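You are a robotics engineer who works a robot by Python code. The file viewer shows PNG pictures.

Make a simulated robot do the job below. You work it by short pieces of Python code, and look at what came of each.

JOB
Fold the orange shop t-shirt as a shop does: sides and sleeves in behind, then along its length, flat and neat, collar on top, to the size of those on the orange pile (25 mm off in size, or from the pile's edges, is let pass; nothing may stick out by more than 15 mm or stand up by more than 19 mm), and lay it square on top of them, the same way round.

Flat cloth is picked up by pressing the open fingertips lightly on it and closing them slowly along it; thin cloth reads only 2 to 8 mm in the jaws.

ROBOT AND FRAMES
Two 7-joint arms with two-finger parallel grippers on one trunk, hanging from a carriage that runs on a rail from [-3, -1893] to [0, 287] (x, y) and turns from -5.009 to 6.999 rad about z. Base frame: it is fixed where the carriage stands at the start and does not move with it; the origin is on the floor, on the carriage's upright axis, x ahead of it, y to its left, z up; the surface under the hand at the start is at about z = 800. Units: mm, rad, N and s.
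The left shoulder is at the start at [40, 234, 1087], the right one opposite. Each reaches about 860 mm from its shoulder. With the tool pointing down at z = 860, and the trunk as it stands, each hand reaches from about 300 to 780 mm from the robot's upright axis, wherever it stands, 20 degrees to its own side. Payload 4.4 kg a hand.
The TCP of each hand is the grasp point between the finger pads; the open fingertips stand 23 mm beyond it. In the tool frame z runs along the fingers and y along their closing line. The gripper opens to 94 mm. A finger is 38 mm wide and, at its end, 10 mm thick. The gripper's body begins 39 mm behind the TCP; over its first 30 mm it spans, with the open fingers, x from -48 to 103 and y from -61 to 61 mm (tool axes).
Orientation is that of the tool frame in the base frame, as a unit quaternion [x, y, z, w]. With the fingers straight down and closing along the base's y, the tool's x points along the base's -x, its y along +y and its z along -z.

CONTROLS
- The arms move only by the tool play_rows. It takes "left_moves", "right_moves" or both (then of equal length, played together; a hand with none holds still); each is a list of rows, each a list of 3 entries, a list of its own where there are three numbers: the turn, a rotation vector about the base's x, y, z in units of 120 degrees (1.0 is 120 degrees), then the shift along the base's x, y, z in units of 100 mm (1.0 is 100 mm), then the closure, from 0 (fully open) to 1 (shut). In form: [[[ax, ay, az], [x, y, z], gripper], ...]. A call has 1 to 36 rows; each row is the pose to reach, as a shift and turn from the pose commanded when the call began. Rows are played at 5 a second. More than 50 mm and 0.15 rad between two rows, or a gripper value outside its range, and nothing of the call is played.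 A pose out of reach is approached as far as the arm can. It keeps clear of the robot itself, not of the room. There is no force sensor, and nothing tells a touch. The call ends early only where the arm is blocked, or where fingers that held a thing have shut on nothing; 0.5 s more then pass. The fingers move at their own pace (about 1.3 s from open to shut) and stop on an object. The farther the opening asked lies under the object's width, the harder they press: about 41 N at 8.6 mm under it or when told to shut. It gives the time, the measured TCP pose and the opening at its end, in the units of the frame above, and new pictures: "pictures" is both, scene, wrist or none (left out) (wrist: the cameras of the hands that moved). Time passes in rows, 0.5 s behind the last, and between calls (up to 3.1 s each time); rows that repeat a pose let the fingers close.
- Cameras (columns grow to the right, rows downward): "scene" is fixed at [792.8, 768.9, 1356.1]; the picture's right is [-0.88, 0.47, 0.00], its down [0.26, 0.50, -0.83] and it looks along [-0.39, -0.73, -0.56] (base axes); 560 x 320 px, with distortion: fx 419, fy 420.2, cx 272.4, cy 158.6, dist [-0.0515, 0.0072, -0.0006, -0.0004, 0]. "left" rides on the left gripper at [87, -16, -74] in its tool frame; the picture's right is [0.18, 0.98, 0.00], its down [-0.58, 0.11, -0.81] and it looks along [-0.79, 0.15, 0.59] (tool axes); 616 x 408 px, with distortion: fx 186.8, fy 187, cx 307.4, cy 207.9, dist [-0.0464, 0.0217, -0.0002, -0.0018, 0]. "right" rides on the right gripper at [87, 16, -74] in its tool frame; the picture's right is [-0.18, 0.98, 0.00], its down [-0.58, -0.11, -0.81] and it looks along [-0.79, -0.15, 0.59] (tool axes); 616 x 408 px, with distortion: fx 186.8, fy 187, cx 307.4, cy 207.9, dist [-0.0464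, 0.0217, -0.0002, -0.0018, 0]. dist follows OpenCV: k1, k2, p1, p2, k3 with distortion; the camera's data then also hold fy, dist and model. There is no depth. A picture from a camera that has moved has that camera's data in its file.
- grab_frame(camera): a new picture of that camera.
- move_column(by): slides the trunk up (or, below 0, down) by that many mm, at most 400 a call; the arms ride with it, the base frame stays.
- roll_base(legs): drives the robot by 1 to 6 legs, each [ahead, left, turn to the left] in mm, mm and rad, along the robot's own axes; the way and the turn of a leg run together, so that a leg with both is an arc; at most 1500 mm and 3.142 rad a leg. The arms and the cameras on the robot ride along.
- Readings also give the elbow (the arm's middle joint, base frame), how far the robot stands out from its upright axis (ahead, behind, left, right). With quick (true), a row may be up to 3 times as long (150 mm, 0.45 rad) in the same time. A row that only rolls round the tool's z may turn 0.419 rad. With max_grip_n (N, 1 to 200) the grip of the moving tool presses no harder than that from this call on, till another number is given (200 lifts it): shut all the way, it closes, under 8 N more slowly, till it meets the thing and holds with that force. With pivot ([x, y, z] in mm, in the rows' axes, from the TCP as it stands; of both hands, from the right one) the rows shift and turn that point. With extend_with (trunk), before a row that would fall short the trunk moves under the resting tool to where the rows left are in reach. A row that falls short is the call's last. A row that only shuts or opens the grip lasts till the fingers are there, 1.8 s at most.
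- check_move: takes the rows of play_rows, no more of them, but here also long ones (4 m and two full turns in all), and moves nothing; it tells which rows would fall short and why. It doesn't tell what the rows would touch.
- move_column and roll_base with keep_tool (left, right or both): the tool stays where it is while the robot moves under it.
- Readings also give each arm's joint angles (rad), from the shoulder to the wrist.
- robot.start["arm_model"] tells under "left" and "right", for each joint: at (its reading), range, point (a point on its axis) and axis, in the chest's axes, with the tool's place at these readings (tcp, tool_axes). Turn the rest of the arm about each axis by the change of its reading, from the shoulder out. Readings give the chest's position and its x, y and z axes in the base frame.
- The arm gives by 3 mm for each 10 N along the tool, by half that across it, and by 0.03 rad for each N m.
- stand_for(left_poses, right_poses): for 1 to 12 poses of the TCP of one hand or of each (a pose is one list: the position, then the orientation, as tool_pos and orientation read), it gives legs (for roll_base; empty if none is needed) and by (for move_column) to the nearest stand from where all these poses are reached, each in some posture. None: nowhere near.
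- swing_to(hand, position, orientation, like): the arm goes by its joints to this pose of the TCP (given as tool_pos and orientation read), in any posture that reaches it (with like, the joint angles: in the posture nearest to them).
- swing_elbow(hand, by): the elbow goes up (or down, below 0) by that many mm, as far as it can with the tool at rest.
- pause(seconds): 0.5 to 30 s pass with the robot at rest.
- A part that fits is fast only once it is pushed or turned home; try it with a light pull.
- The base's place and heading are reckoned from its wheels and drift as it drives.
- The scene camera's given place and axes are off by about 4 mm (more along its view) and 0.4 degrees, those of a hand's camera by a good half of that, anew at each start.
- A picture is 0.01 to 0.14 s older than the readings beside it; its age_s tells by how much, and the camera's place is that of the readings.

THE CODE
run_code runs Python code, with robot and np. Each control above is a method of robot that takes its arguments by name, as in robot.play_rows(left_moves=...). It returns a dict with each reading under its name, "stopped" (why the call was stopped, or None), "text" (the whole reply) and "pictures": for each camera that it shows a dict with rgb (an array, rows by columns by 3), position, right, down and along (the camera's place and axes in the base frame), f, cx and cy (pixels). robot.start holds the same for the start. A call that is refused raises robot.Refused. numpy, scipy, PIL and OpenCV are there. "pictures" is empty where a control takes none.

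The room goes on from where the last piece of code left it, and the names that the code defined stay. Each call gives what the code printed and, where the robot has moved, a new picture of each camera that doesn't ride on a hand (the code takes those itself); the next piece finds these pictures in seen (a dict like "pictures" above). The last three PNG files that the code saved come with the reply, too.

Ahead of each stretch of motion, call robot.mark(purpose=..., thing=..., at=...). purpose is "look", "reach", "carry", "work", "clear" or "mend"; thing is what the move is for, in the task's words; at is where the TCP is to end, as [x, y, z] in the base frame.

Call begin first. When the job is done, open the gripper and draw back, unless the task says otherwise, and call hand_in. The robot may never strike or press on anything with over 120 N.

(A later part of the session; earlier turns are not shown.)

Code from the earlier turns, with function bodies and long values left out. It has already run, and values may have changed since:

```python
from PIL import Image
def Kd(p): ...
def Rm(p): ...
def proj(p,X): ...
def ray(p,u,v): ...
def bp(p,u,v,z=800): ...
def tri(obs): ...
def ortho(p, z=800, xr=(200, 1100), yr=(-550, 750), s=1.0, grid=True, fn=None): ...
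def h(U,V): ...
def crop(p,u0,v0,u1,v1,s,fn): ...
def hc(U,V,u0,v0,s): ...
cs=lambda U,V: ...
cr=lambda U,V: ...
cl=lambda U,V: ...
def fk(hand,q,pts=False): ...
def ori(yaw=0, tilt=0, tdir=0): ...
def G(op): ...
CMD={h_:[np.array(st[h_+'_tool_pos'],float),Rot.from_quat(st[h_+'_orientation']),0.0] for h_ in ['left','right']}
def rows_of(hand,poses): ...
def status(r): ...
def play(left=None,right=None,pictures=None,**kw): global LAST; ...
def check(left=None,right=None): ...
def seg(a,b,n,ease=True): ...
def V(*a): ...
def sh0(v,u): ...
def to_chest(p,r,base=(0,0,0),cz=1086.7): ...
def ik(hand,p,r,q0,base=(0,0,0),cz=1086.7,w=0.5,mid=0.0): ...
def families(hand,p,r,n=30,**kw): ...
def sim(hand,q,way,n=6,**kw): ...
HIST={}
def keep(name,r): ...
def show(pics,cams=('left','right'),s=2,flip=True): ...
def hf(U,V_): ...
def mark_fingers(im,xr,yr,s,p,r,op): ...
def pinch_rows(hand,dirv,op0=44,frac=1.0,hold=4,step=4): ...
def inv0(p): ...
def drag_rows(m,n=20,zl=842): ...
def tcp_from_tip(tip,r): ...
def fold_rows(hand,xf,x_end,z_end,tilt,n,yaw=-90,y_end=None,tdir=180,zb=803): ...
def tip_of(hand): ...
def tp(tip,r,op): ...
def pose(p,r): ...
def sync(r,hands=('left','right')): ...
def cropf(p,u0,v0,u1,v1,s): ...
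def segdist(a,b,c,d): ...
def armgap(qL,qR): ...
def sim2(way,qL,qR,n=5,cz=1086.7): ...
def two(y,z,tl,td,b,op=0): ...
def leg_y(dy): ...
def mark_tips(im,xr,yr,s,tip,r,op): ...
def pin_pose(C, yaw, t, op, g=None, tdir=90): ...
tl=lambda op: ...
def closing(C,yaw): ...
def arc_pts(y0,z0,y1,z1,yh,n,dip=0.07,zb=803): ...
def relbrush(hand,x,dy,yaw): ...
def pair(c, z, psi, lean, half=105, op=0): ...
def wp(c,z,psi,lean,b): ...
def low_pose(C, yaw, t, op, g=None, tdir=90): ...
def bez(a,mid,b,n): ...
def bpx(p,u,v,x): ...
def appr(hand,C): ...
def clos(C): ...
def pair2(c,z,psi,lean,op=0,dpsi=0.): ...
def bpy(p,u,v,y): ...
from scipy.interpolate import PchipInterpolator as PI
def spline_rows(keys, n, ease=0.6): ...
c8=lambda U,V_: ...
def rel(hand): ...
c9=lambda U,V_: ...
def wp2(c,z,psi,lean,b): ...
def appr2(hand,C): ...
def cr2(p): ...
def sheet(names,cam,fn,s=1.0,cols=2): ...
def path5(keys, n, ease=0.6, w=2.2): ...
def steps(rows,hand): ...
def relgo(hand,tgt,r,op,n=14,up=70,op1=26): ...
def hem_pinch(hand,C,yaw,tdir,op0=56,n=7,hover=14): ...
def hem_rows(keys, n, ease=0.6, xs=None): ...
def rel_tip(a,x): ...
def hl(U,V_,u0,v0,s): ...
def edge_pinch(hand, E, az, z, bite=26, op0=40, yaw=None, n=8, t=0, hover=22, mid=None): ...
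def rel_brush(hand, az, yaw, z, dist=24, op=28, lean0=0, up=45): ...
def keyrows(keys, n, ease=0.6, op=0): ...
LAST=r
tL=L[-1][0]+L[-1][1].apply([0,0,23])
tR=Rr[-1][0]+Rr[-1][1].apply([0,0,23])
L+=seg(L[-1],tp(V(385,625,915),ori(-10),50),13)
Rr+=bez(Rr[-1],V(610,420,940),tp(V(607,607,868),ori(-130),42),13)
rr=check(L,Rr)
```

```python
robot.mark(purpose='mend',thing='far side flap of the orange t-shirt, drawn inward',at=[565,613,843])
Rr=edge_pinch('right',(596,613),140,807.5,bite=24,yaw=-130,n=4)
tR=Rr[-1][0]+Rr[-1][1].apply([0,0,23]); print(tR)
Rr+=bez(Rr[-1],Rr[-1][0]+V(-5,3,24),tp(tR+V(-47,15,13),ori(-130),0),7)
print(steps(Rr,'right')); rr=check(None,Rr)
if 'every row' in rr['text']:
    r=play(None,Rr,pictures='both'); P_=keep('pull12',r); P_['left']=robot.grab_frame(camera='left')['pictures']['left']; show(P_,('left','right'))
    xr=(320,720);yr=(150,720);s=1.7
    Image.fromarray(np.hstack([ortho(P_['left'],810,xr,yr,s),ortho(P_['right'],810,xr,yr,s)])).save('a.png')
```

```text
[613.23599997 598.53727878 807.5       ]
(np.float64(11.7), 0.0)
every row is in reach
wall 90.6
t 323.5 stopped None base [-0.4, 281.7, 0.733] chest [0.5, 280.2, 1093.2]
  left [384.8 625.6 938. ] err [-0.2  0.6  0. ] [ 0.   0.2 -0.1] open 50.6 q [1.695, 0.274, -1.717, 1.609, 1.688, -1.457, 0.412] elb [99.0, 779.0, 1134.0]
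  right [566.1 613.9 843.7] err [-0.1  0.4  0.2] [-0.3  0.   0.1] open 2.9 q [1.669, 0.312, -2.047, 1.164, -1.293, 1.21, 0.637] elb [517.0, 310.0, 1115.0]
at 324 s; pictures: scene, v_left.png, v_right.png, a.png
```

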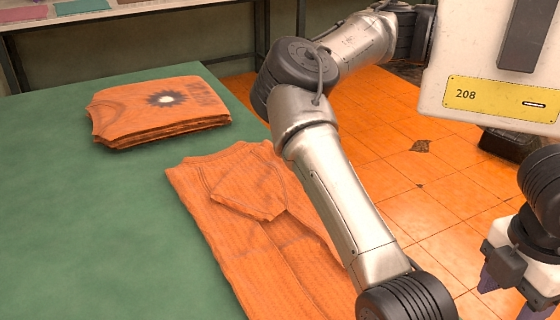

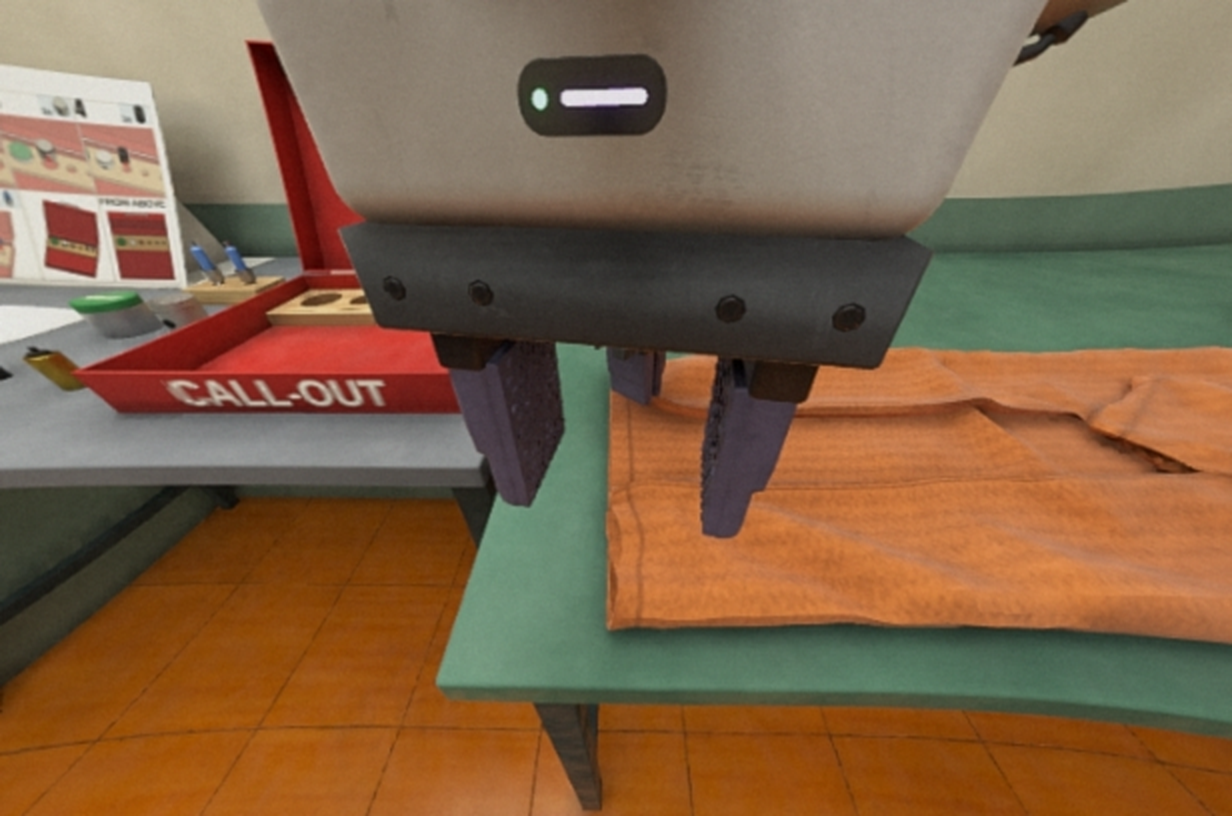

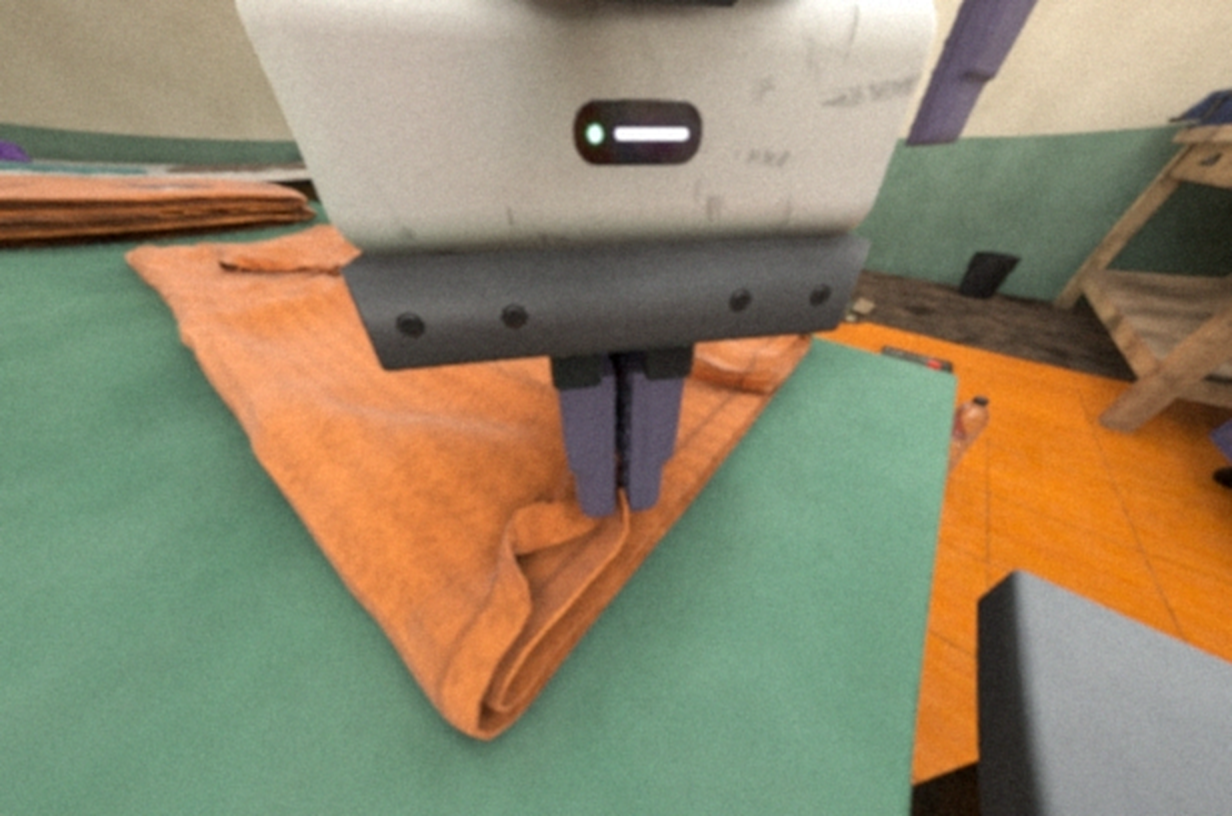

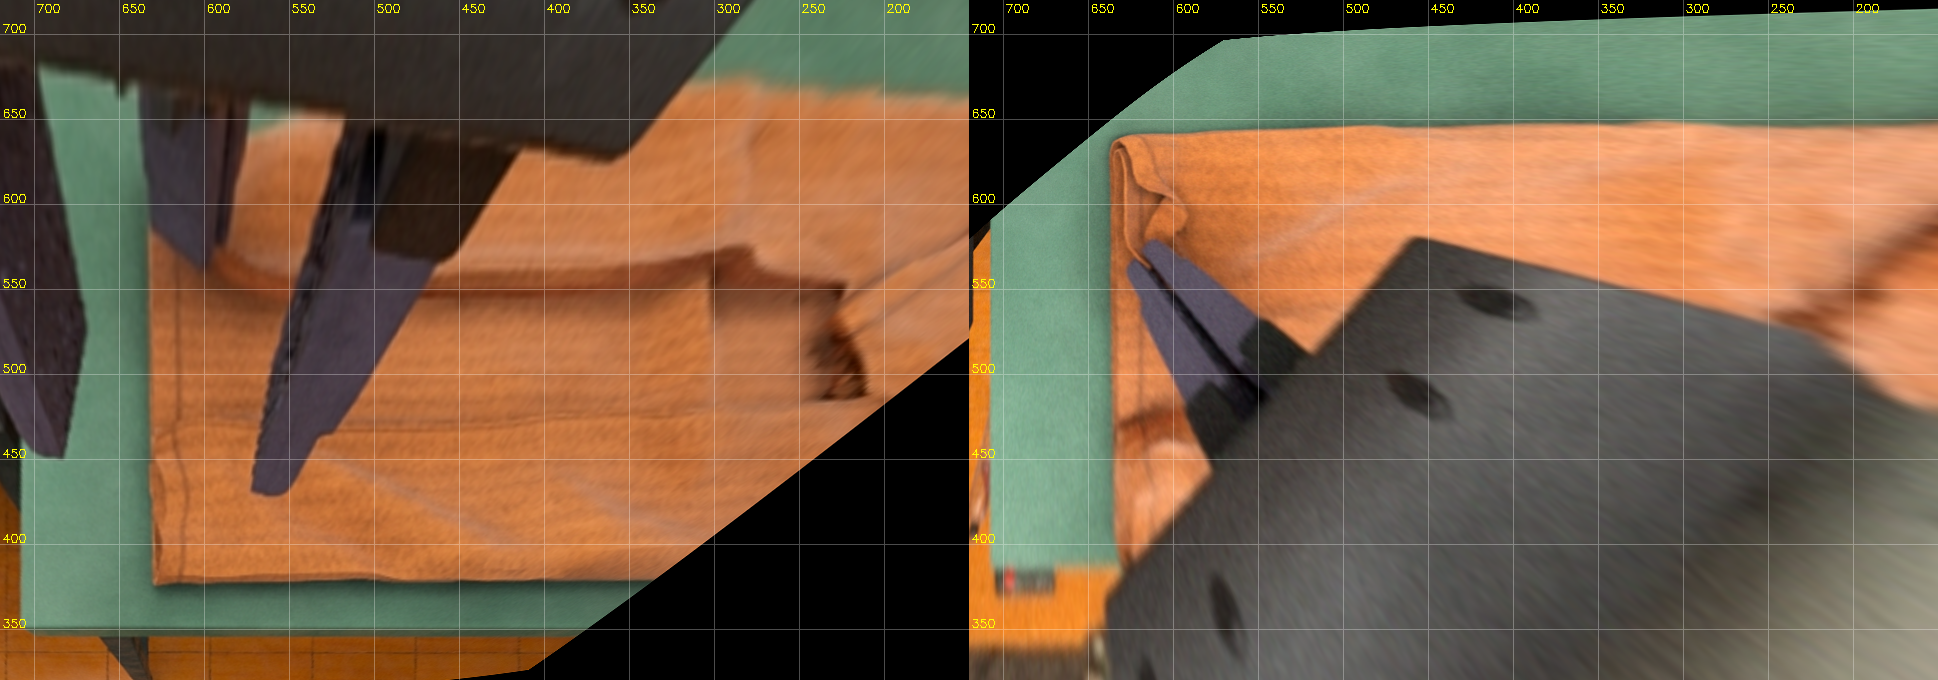

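```python
robot.mark(purpose='reach',thing='hem corners of the orange t-shirt',at=[403,628,880])
Rr=rel_brush('right',145,-130,812.5,dist=20)
Rr+=bez(Rr[-1],V(560,630,905),pin_pose(V(612,604,858),-180,tl(56),56,tdir=-90),10)
L=[tuple(CMD['left'])]*14+seg(CMD['left'],pin_pose(V(402,601,858),0,tl(56),56,tdir=-90),8)
print(len(L),len(Rr),steps(L,'left'),steps(Rr,'right')); rr=check(L,Rr)
print([ round(np.linalg.norm((a[0]-b[0])[:2])) for a,b in zip(L,Rr)])
```

```text
22 22 (np.float64(9.6), 0.031) (np.float64(15.1), 0.109)
every row is in reach
[182, 182, 182, 177, 171, 169, 164, 160, 155, 156, 157, 158, 161, 164, 168, 172, 178, 184, 191, 198, 205, 210]
at 324 s; pictures: scene
```

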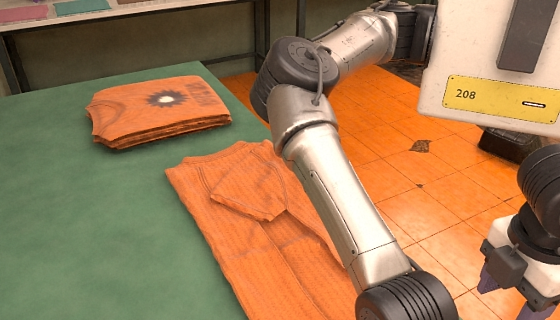

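```python
r=play(L,Rr,pictures='both'); P_=keep('pre13',r); show(P_,('left','right'))
xr=(320,720);yr=(300,720);s=2.2
a=ortho(P_['left'],808,xr,yr,s);b=ortho(P_['right'],808,xr,yr,s)
for im in (a,b):
    for hd in ('left','right'): mark_fingers(im,xr,yr,s,CMD[hd][0],CMD[hd][1],56)
Image.fromarray(np.hstack([a,b])).save('a.png')
```

```text
wall 55.9
t 328.6 stopped None base [-0.4, 281.7, 0.733] chest [0.6, 280.1, 1093.2]
  left [402.1 631.6 878.2] err [0.1 0.5 0.1] [ 0.   0.1 -0. ] open 56.6 q [1.571, 0.255, -1.724, 1.496, 1.67, -1.374, 0.494] elb [106.0, 777.0, 1088.0]
  right [611.4 634.1 877.9] err [-0.6 -0.  -0.2] [ 0.  -0.2 -0.1] open 54.5 q [1.663, 0.168, -2.073, 0.784, -1.182, 1.396, 1.274] elb [488.0, 356.0, 1113.0]
at 329 s; pictures: scene, v_left.png, v_right.png, a.png
```

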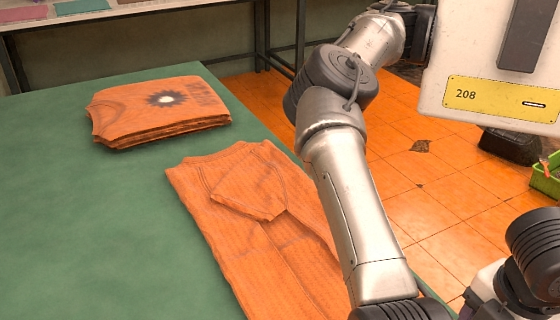

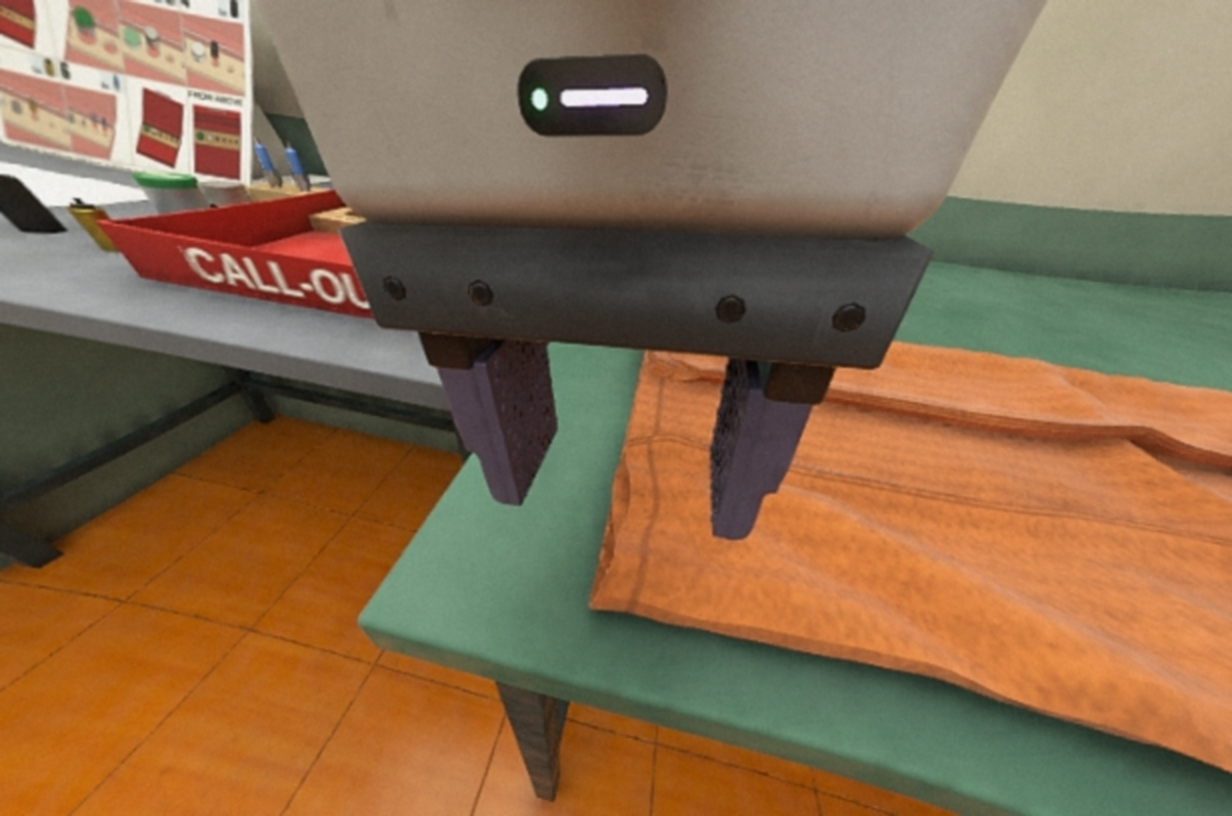

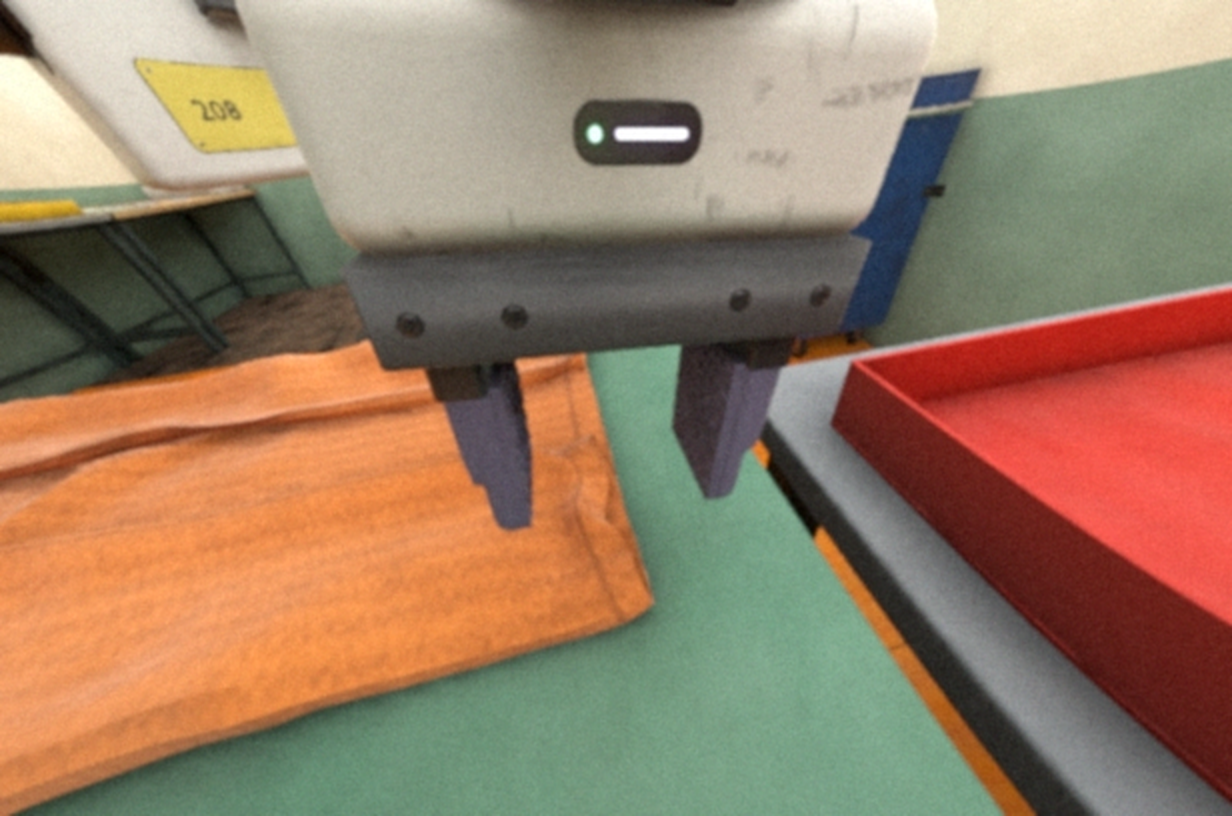

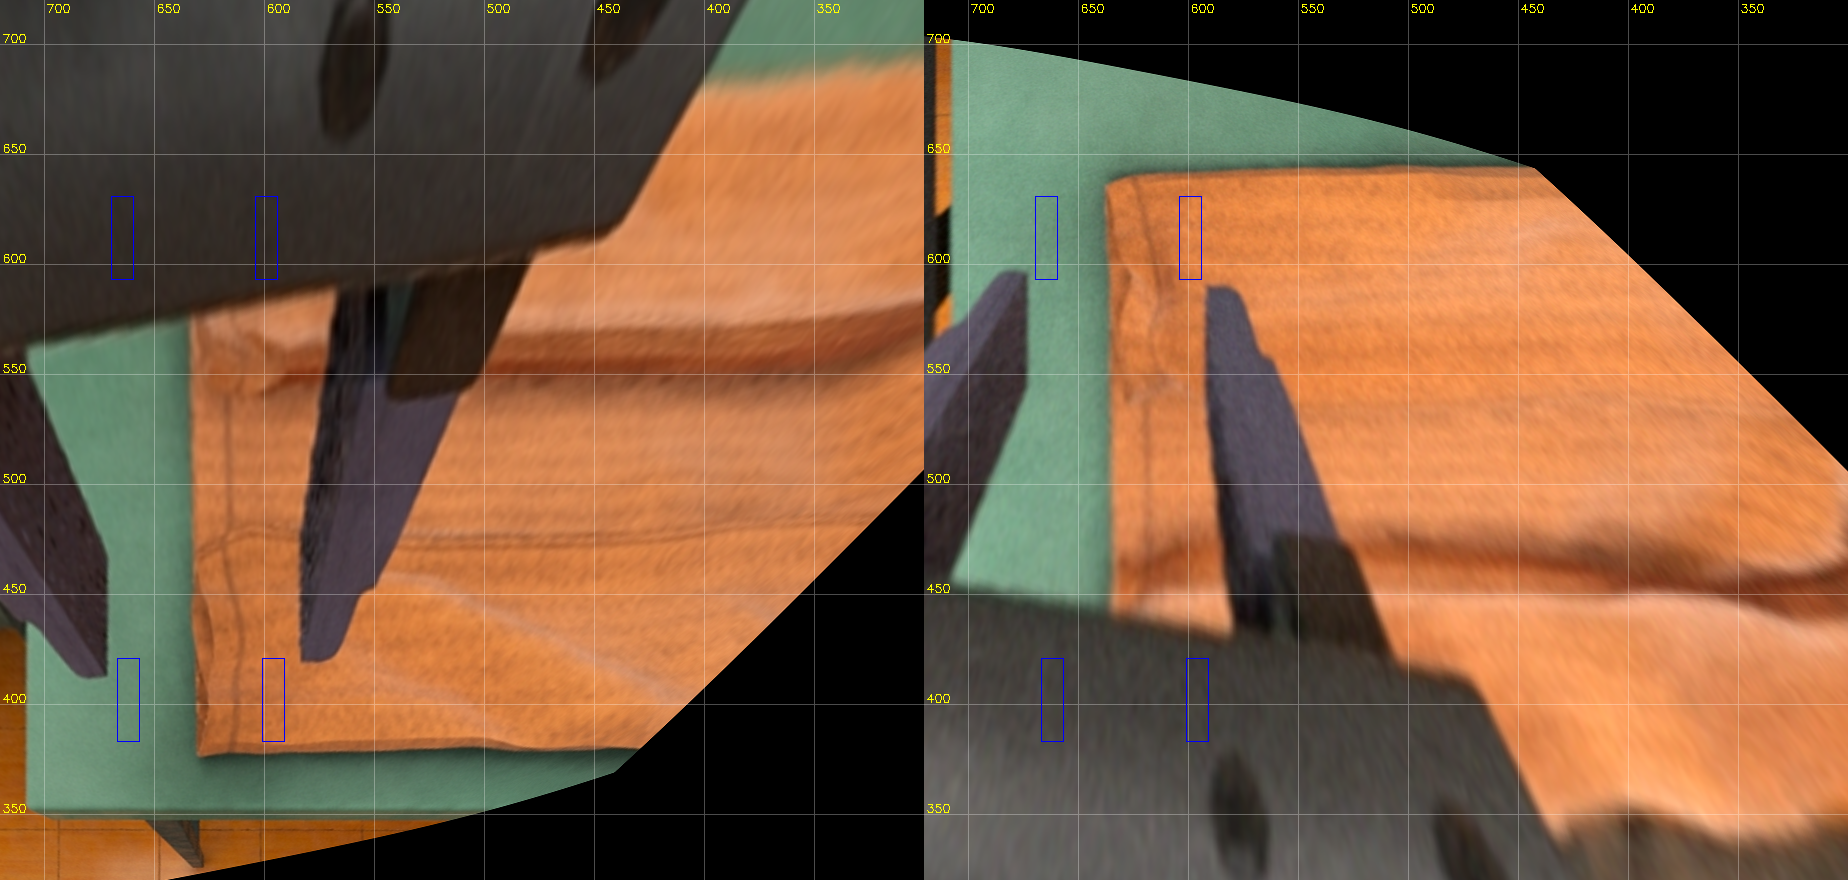

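```python
robot.mark(purpose='reach',thing='hem corners of the orange t-shirt',at=[403,609,827])
L=hem_pinch('left',V(403,602,804.5),0,-90,op0=52,n=4); Rr=hem_pinch('right',V(611,608,804.5),-180,-90,op0=52,n=4)
print(steps(L,'left'),steps(Rr,'right')); rr=check(L,Rr)
if 'every row' in rr['text']:
    r=play(L,Rr,pictures='both'); P_=keep('pinch13',r); show(P_,('left','right'))
```

```text
(np.float64(11.7), 0.02) (np.float64(11.7), 0.02)
every row is in reach
wall 86.5
t 333.1 stopped None base [-0.4, 281.7, 0.733] chest [0.8, 280.3, 1094.6]
  left [403.1 609.4 827.3] err [0.1 0.2 0.8] [-0.3 -0.2  0.1] open 4.3 q [1.461, 0.241, -1.724, 1.464, 1.676, -1.278, 0.463] elb [108.0, 772.0, 1049.0]
  right [611.2 616.  826.9] err [0.2 0.8 0.4] [-0.1  0.1  0.1] open 7.2 q [1.587, 0.129, -2.142, 0.714, -1.182, 1.422, 1.246] elb [481.0, 367.0, 1083.0]
at 333 s; pictures: scene, v_left.png, v_right.png
```

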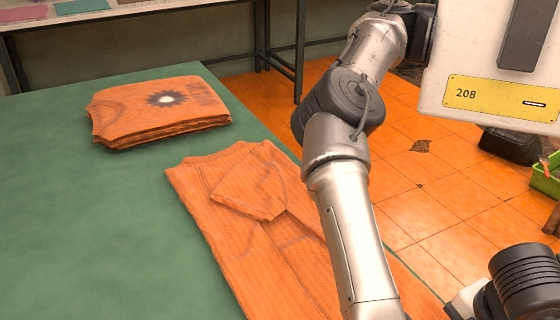

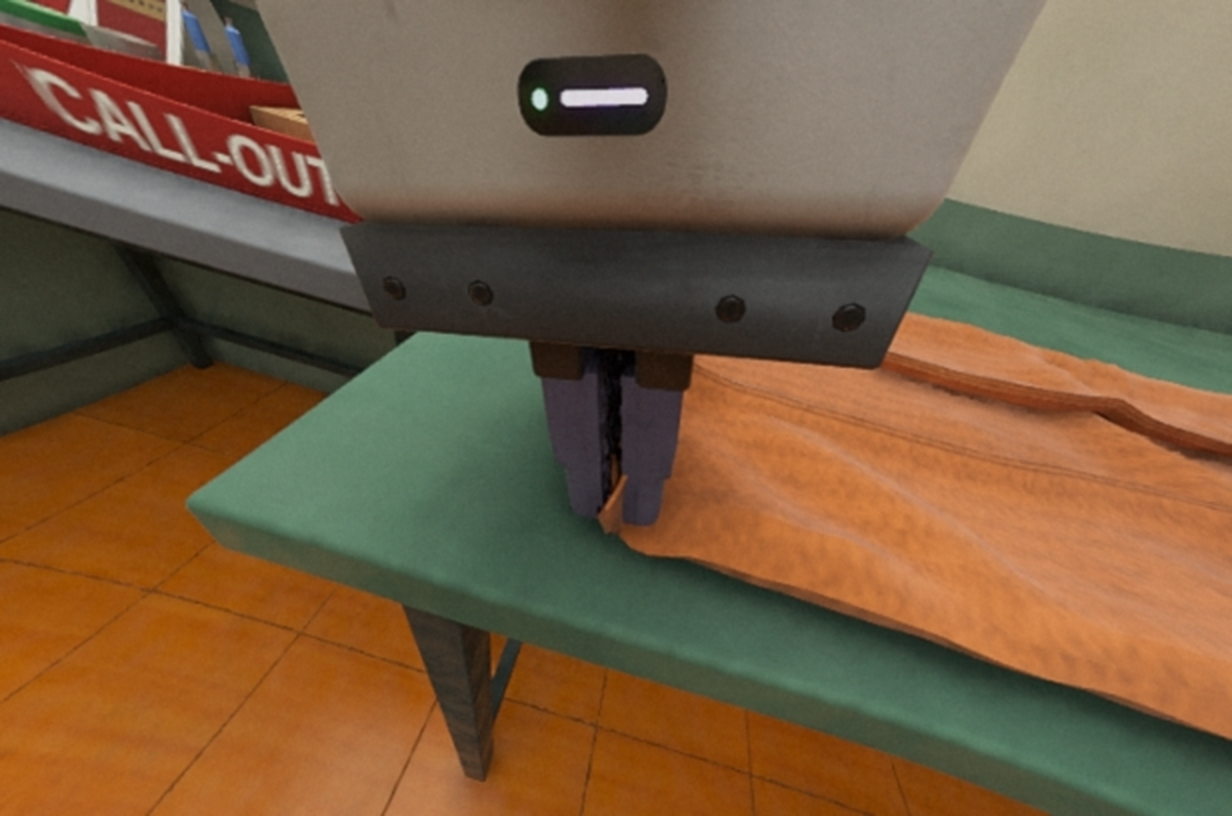

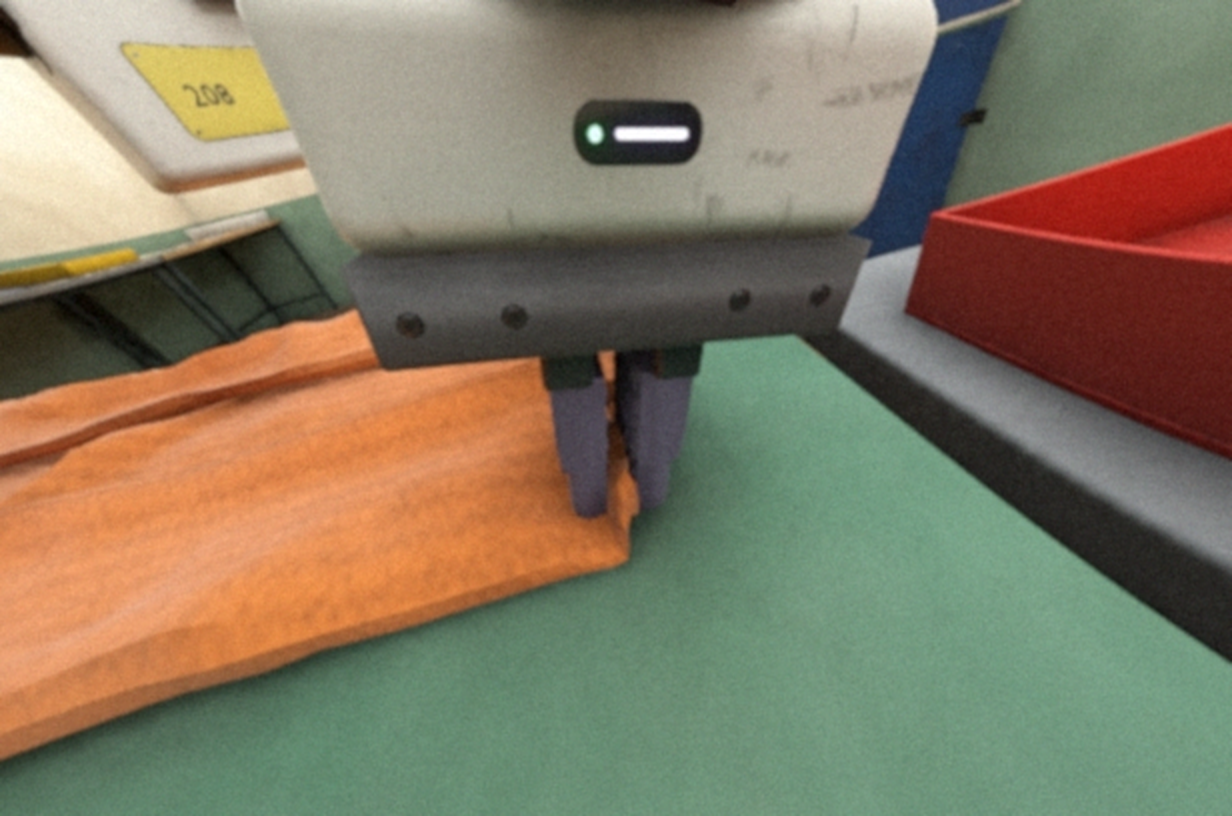

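```python
robot.mark(purpose='work',thing='hem of the orange t-shirt, folded up to the shoulders',at=[415,15,850])
def hem2(keys,n,ease=0.6):
    # keys: xL,y,z,lean(>0: fingers toward -y),dyR ; right hand is WID further out
    K=np.array(keys,float); d=np.concatenate([[0],np.cumsum(np.linalg.norm(np.diff(K[:,:3],axis=0),axis=1))]); f=PI(d/d[-1],K); Lr=[];Rr=[]
    for i in range(1,n+1):
        s=i/n; s=(1-ease)*s+ease*(3*s*s-2*s**3); x,y,z,l,dy=f(s)
        Lr.append(tp(V(x,y,z),ori(0,l,-90),0)); Rr.append(tp(V(x+WID,y+dy,z),ori(-180,l,-90),0))
    return Lr,Rr
WID=208
L,Rr=hem2([(403,604.5,804,12,6),(403,616,822,10,5),(404,608,885,8,4),(405,565,960,6,3),(407,510,1012,4,2),(408,455,1045,2,1)],17)
print(steps(L,'left'),steps(Rr,'right')); rr=check(L,Rr)
if 'every row' in rr['text']:
    r=play(L,Rr,pictures='both'); P_=keep('lift13',r); show(P_,('scene','left','right'))
```

```text
(np.float64(24.5), 0.018) (np.float64(24.7), 0.018)
every row is in reach
wall 88.8
t 337.0 stopped None base [-0.4, 281.7, 0.733] chest [0.6, 280.1, 1092.5]
  left [ 407.9  455.4 1067.9] err [-0.1 -0.4 -0.1] [-0.3  0.1  0.1] open 4.1 q [1.88, -0.04, -1.532, 1.518, 1.906, -1.583, 0.841] elb [169.0, 684.0, 1207.0]
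  right [ 615.9  457.  1067.6] err [-0.1  0.2 -0.4] [ 0.1 -0.1  0.1] open 6.7 q [2.136, 0.695, -2.086, 1.489, -1.143, 1.522, 1.395] elb [531.0, 147.0, 1243.0]
at 338 s; pictures: scene, v_scene.png, v_left.png, v_right.png
```

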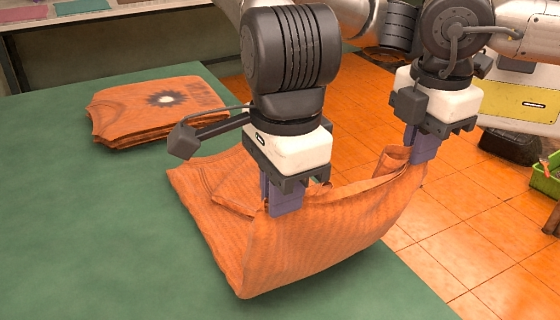

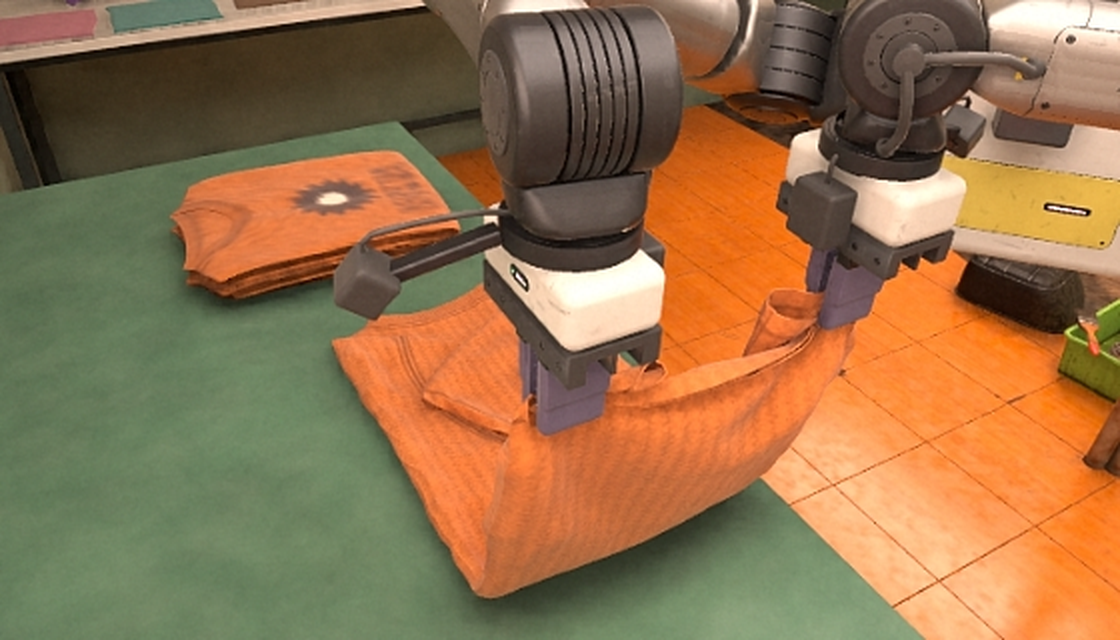

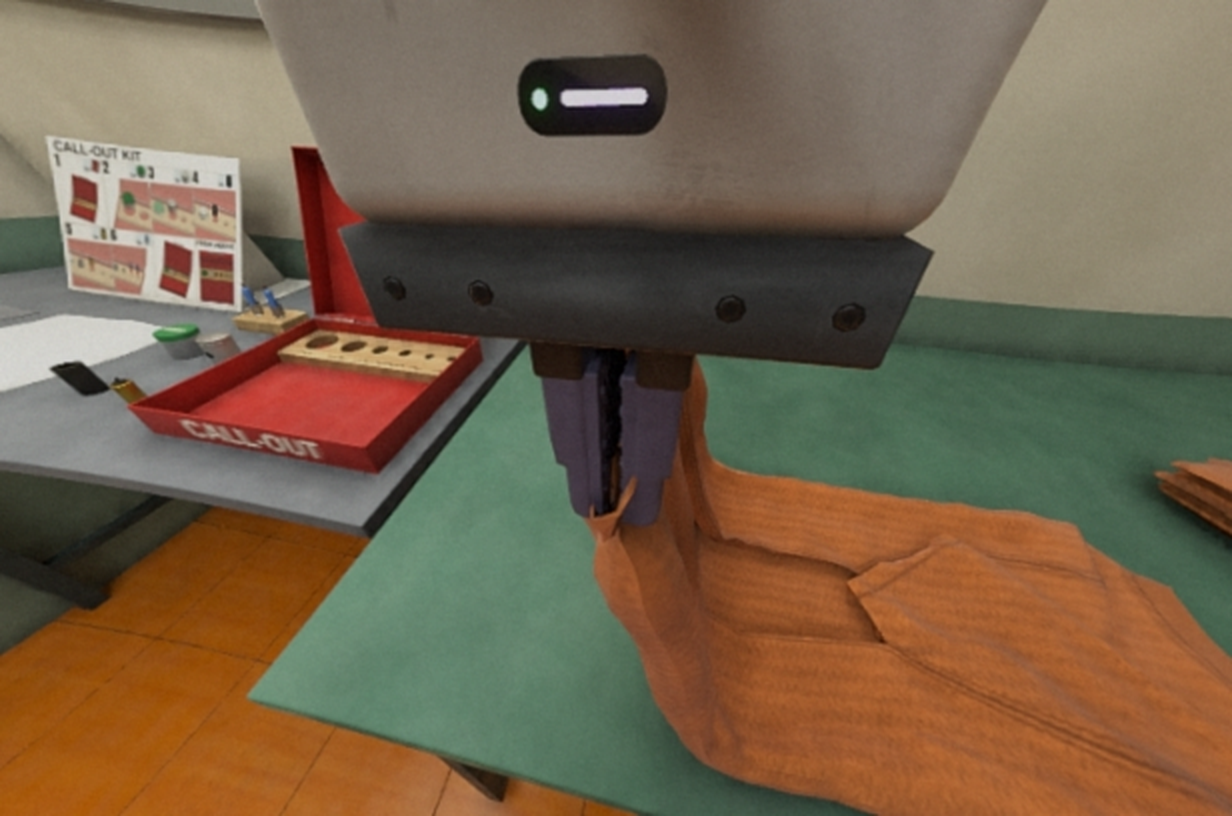

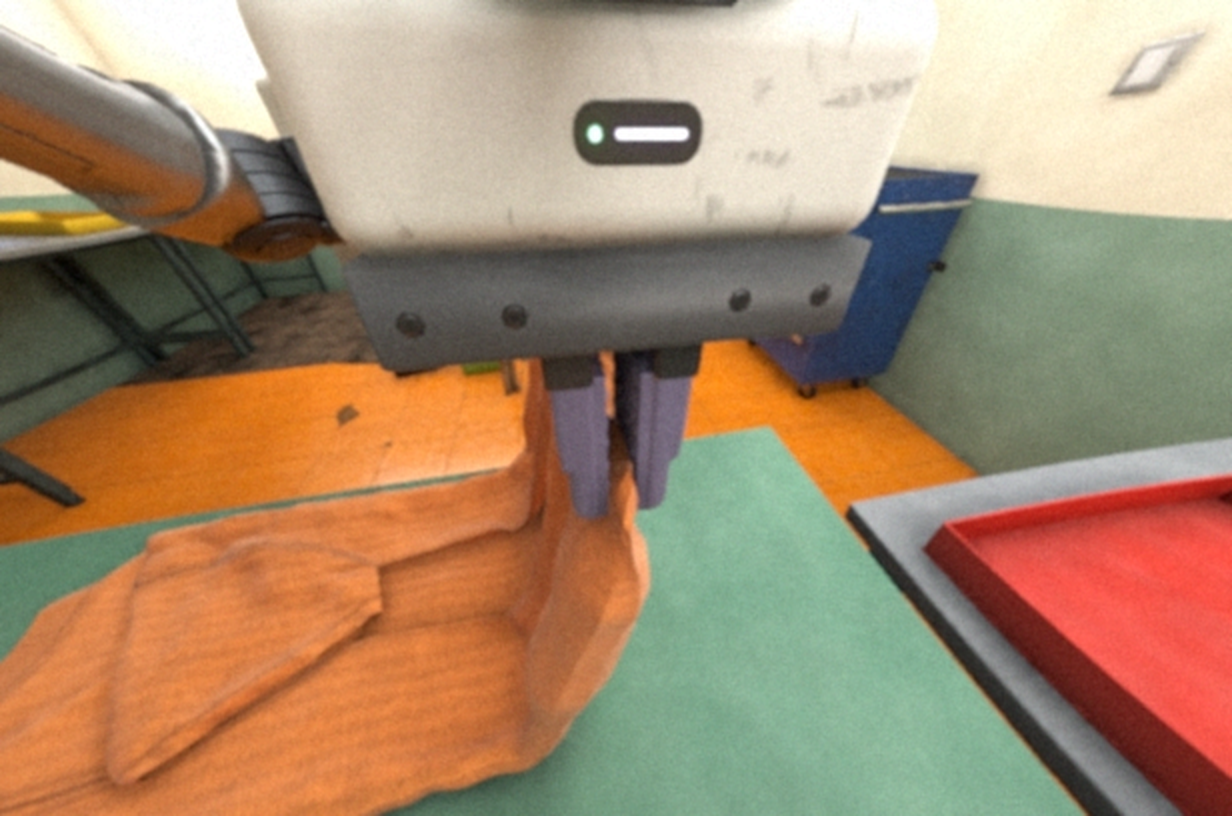

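```python
r=robot.roll_base(legs=[[0,0,float(np.radians(20)-LAST['robot x, y, heading'][2])]],keep_tool='both'); LAST=r; sync(r); status(r)
print(tip_of('left'),tip_of('right'))
r=robot.roll_base(legs=[leg_y(-285)]); LAST=r; sync(r); status(r)
print(tip_of('left'),tip_of('right'))
pics={c:robot.grab_frame(camera=c)['pictures'][c] for c in ('scene','left','right')}; HIST['apex13']=P_=pics; show(pics,('left','right'))
xr=(320,720);yr=(-120,380);s=1.9
Image.fromarray(np.hstack([ortho(P_['left'],806,xr,yr,s),ortho(P_['right'],806,xr,yr,s)])).save('a.png')
```

```text
t 341.5 stopped None base [0.8, 282.6, 0.36] chest [0.5, 280.1, 1091.2]
  left [ 405.5  460.9 1067.5] err [0. 0. 0.] [0. 0. 0.] open 4.1 q [1.913, 0.4, -1.587, 1.848, 1.923, -1.566, 1.103] elb [229.0, 742.0, 1210.0]
  right [ 613.9  465.  1067.8] err [0. 0. 0.] [0. 0. 0.] open 6.7 q [1.965, 0.115, -1.943, 0.979, -1.084, 1.573, 1.133] elb [454.0, 186.0, 1225.0]
[ 405.45926021  460.02607182 1044.51664538] [ 613.85815465  464.17205978 1044.81494477]
t 344.1 stopped None base [2.9, 1.1, 0.365] chest [0.7, 1.9, 1091.2]
  left [ 404.9  184.4 1067.6] err [0. 0. 0.] [0. 0. 0.] open 4.1 q [1.911, 0.4, -1.585, 1.848, 1.923, -1.566, 1.101] elb [227.0, 465.0, 1210.0]
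  right [ 613.2  189.4 1067.8] err [0. 0. 0.] [0. 0. 0.] open 6.7 q [1.965, 0.115, -1.943, 0.981, -1.084, 1.573, 1.133] elb [454.0, -90.0, 1225.0]
[ 404.86100861  183.52600432 1044.61664491] [ 613.20579384  188.57230873 1044.81489844]
at 345 s; pictures: scene, v_left.png, v_right.png, a.png
```

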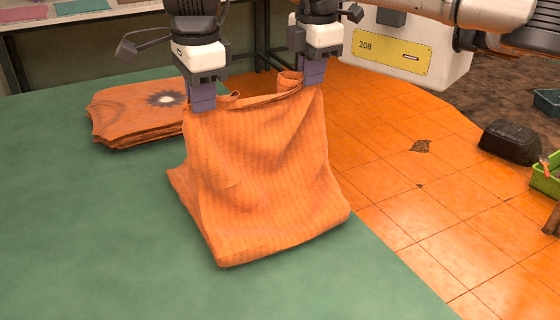

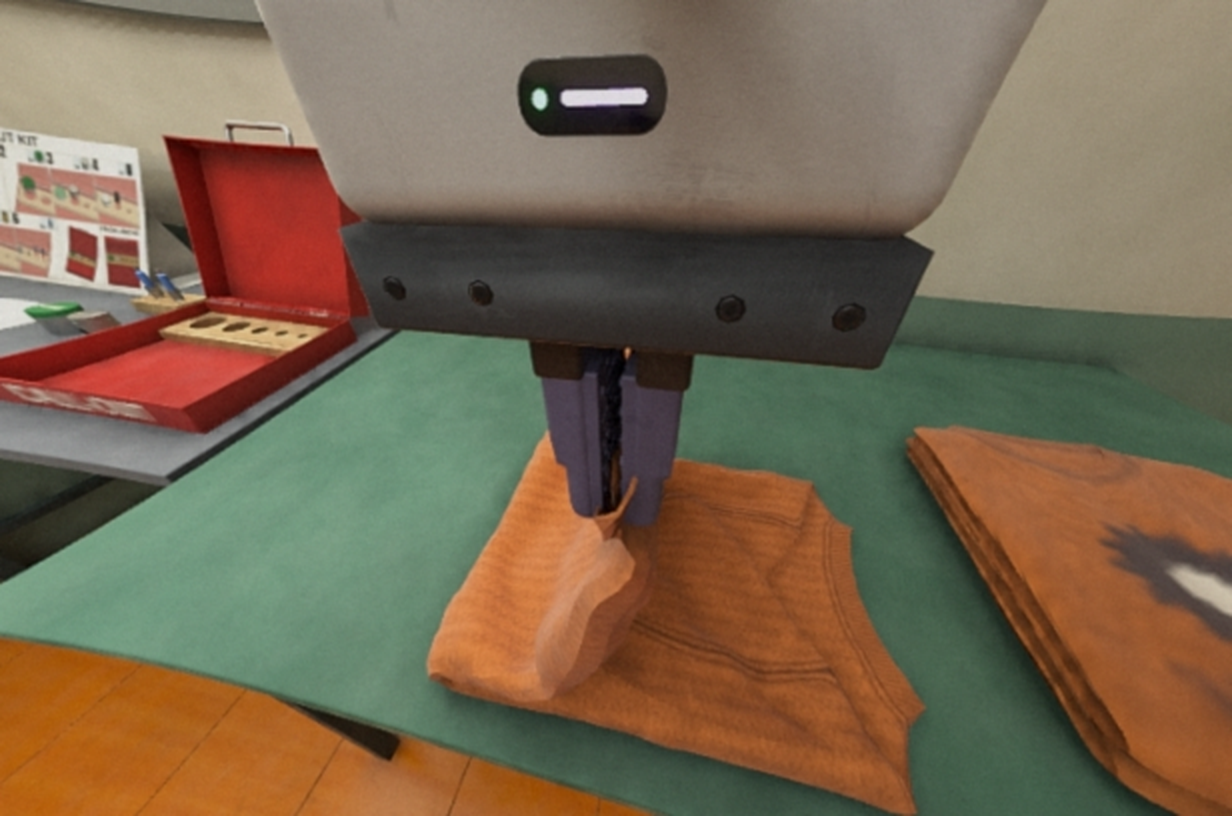

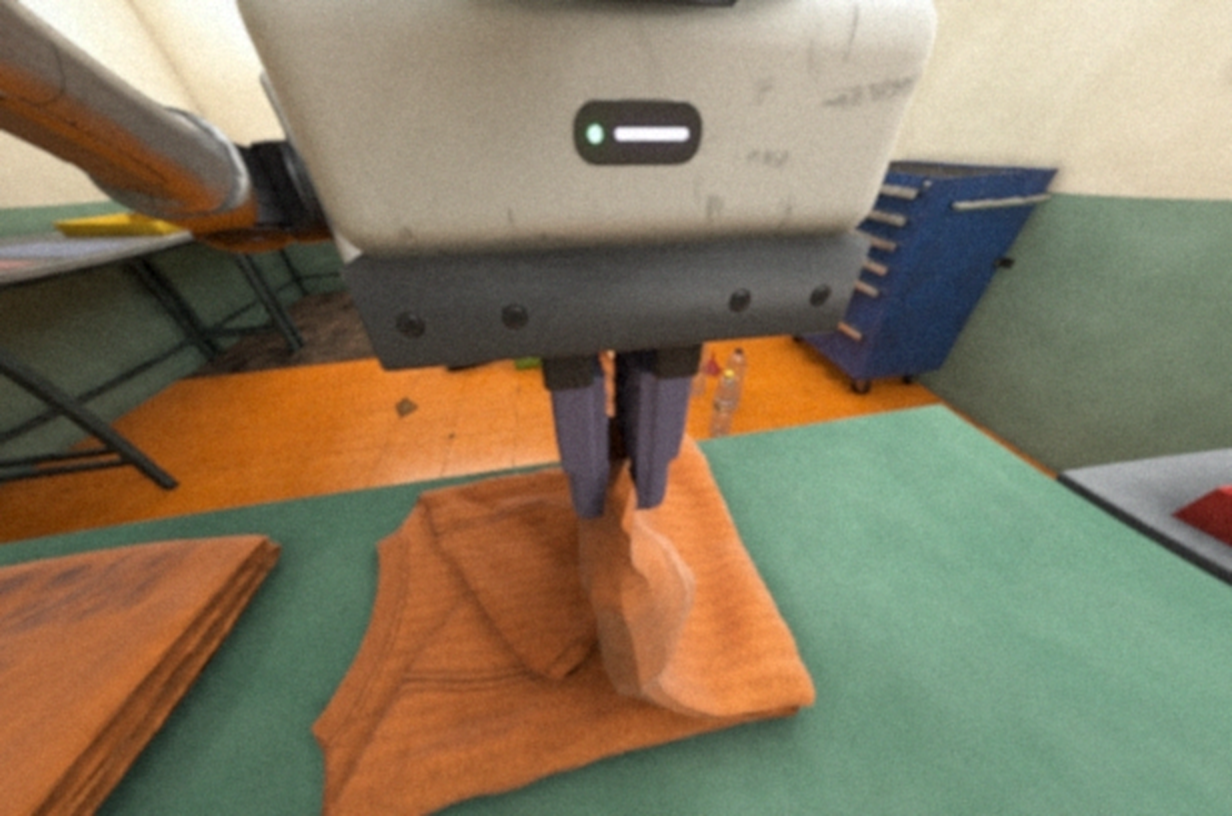

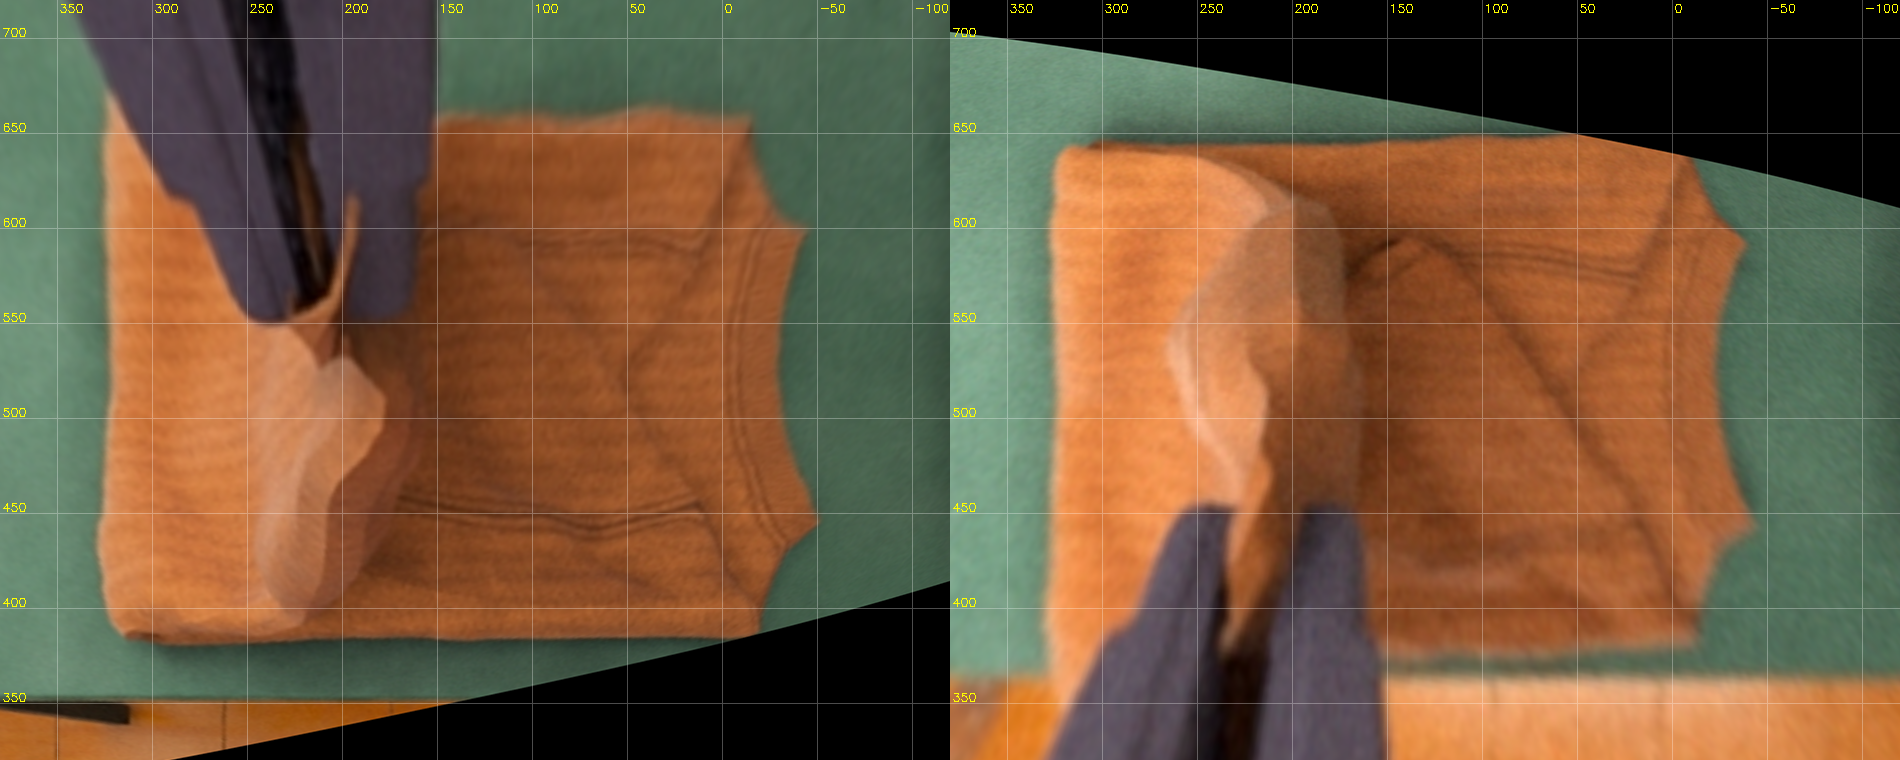

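```python
L,Rr=hem2([(404.9,183.5,1044.7,2,5),(408,112,988,-5,4),(411,55,912,-12,3),(412,24,858,-17,3),(412,14,830,-18,3)],15)
print(steps(L,'left'),steps(Rr,'right')); rr=check(L,Rr)
if 'every row' in rr['text']:
    r=play(L,Rr,pictures='both'); P_=keep('fold13',r); show(P_,('scene','left','right'))
```

```text
(np.float64(24.8), 0.034) (np.float64(25.0), 0.034)
every row is in reach
wall 99.0
t 348.6 stopped None base [2.9, 0.6, 0.365] chest [0.7, 1.9, 1091.5]
  left [412.7   6.8 851.7] err [ 0.7 -0.1 -0.2] [-0.1 -0.2 -0.1] open 4.1 q [1.684, -0.243, -1.92, 1.562, 1.635, -1.504, 1.407] elb [329.0, 251.0, 1121.0]
  right [620.5   9.8 852.1] err [ 0.5 -0.1  0.2] [-0.1 -0.1 -0. ] open 6.5 q [1.712, 0.737, -2.03, 1.611, -1.335, 0.918, 1.129] elb [480.0, -313.0, 1120.0]
at 349 s; pictures: scene, v_scene.png, v_left.png, v_right.png
```

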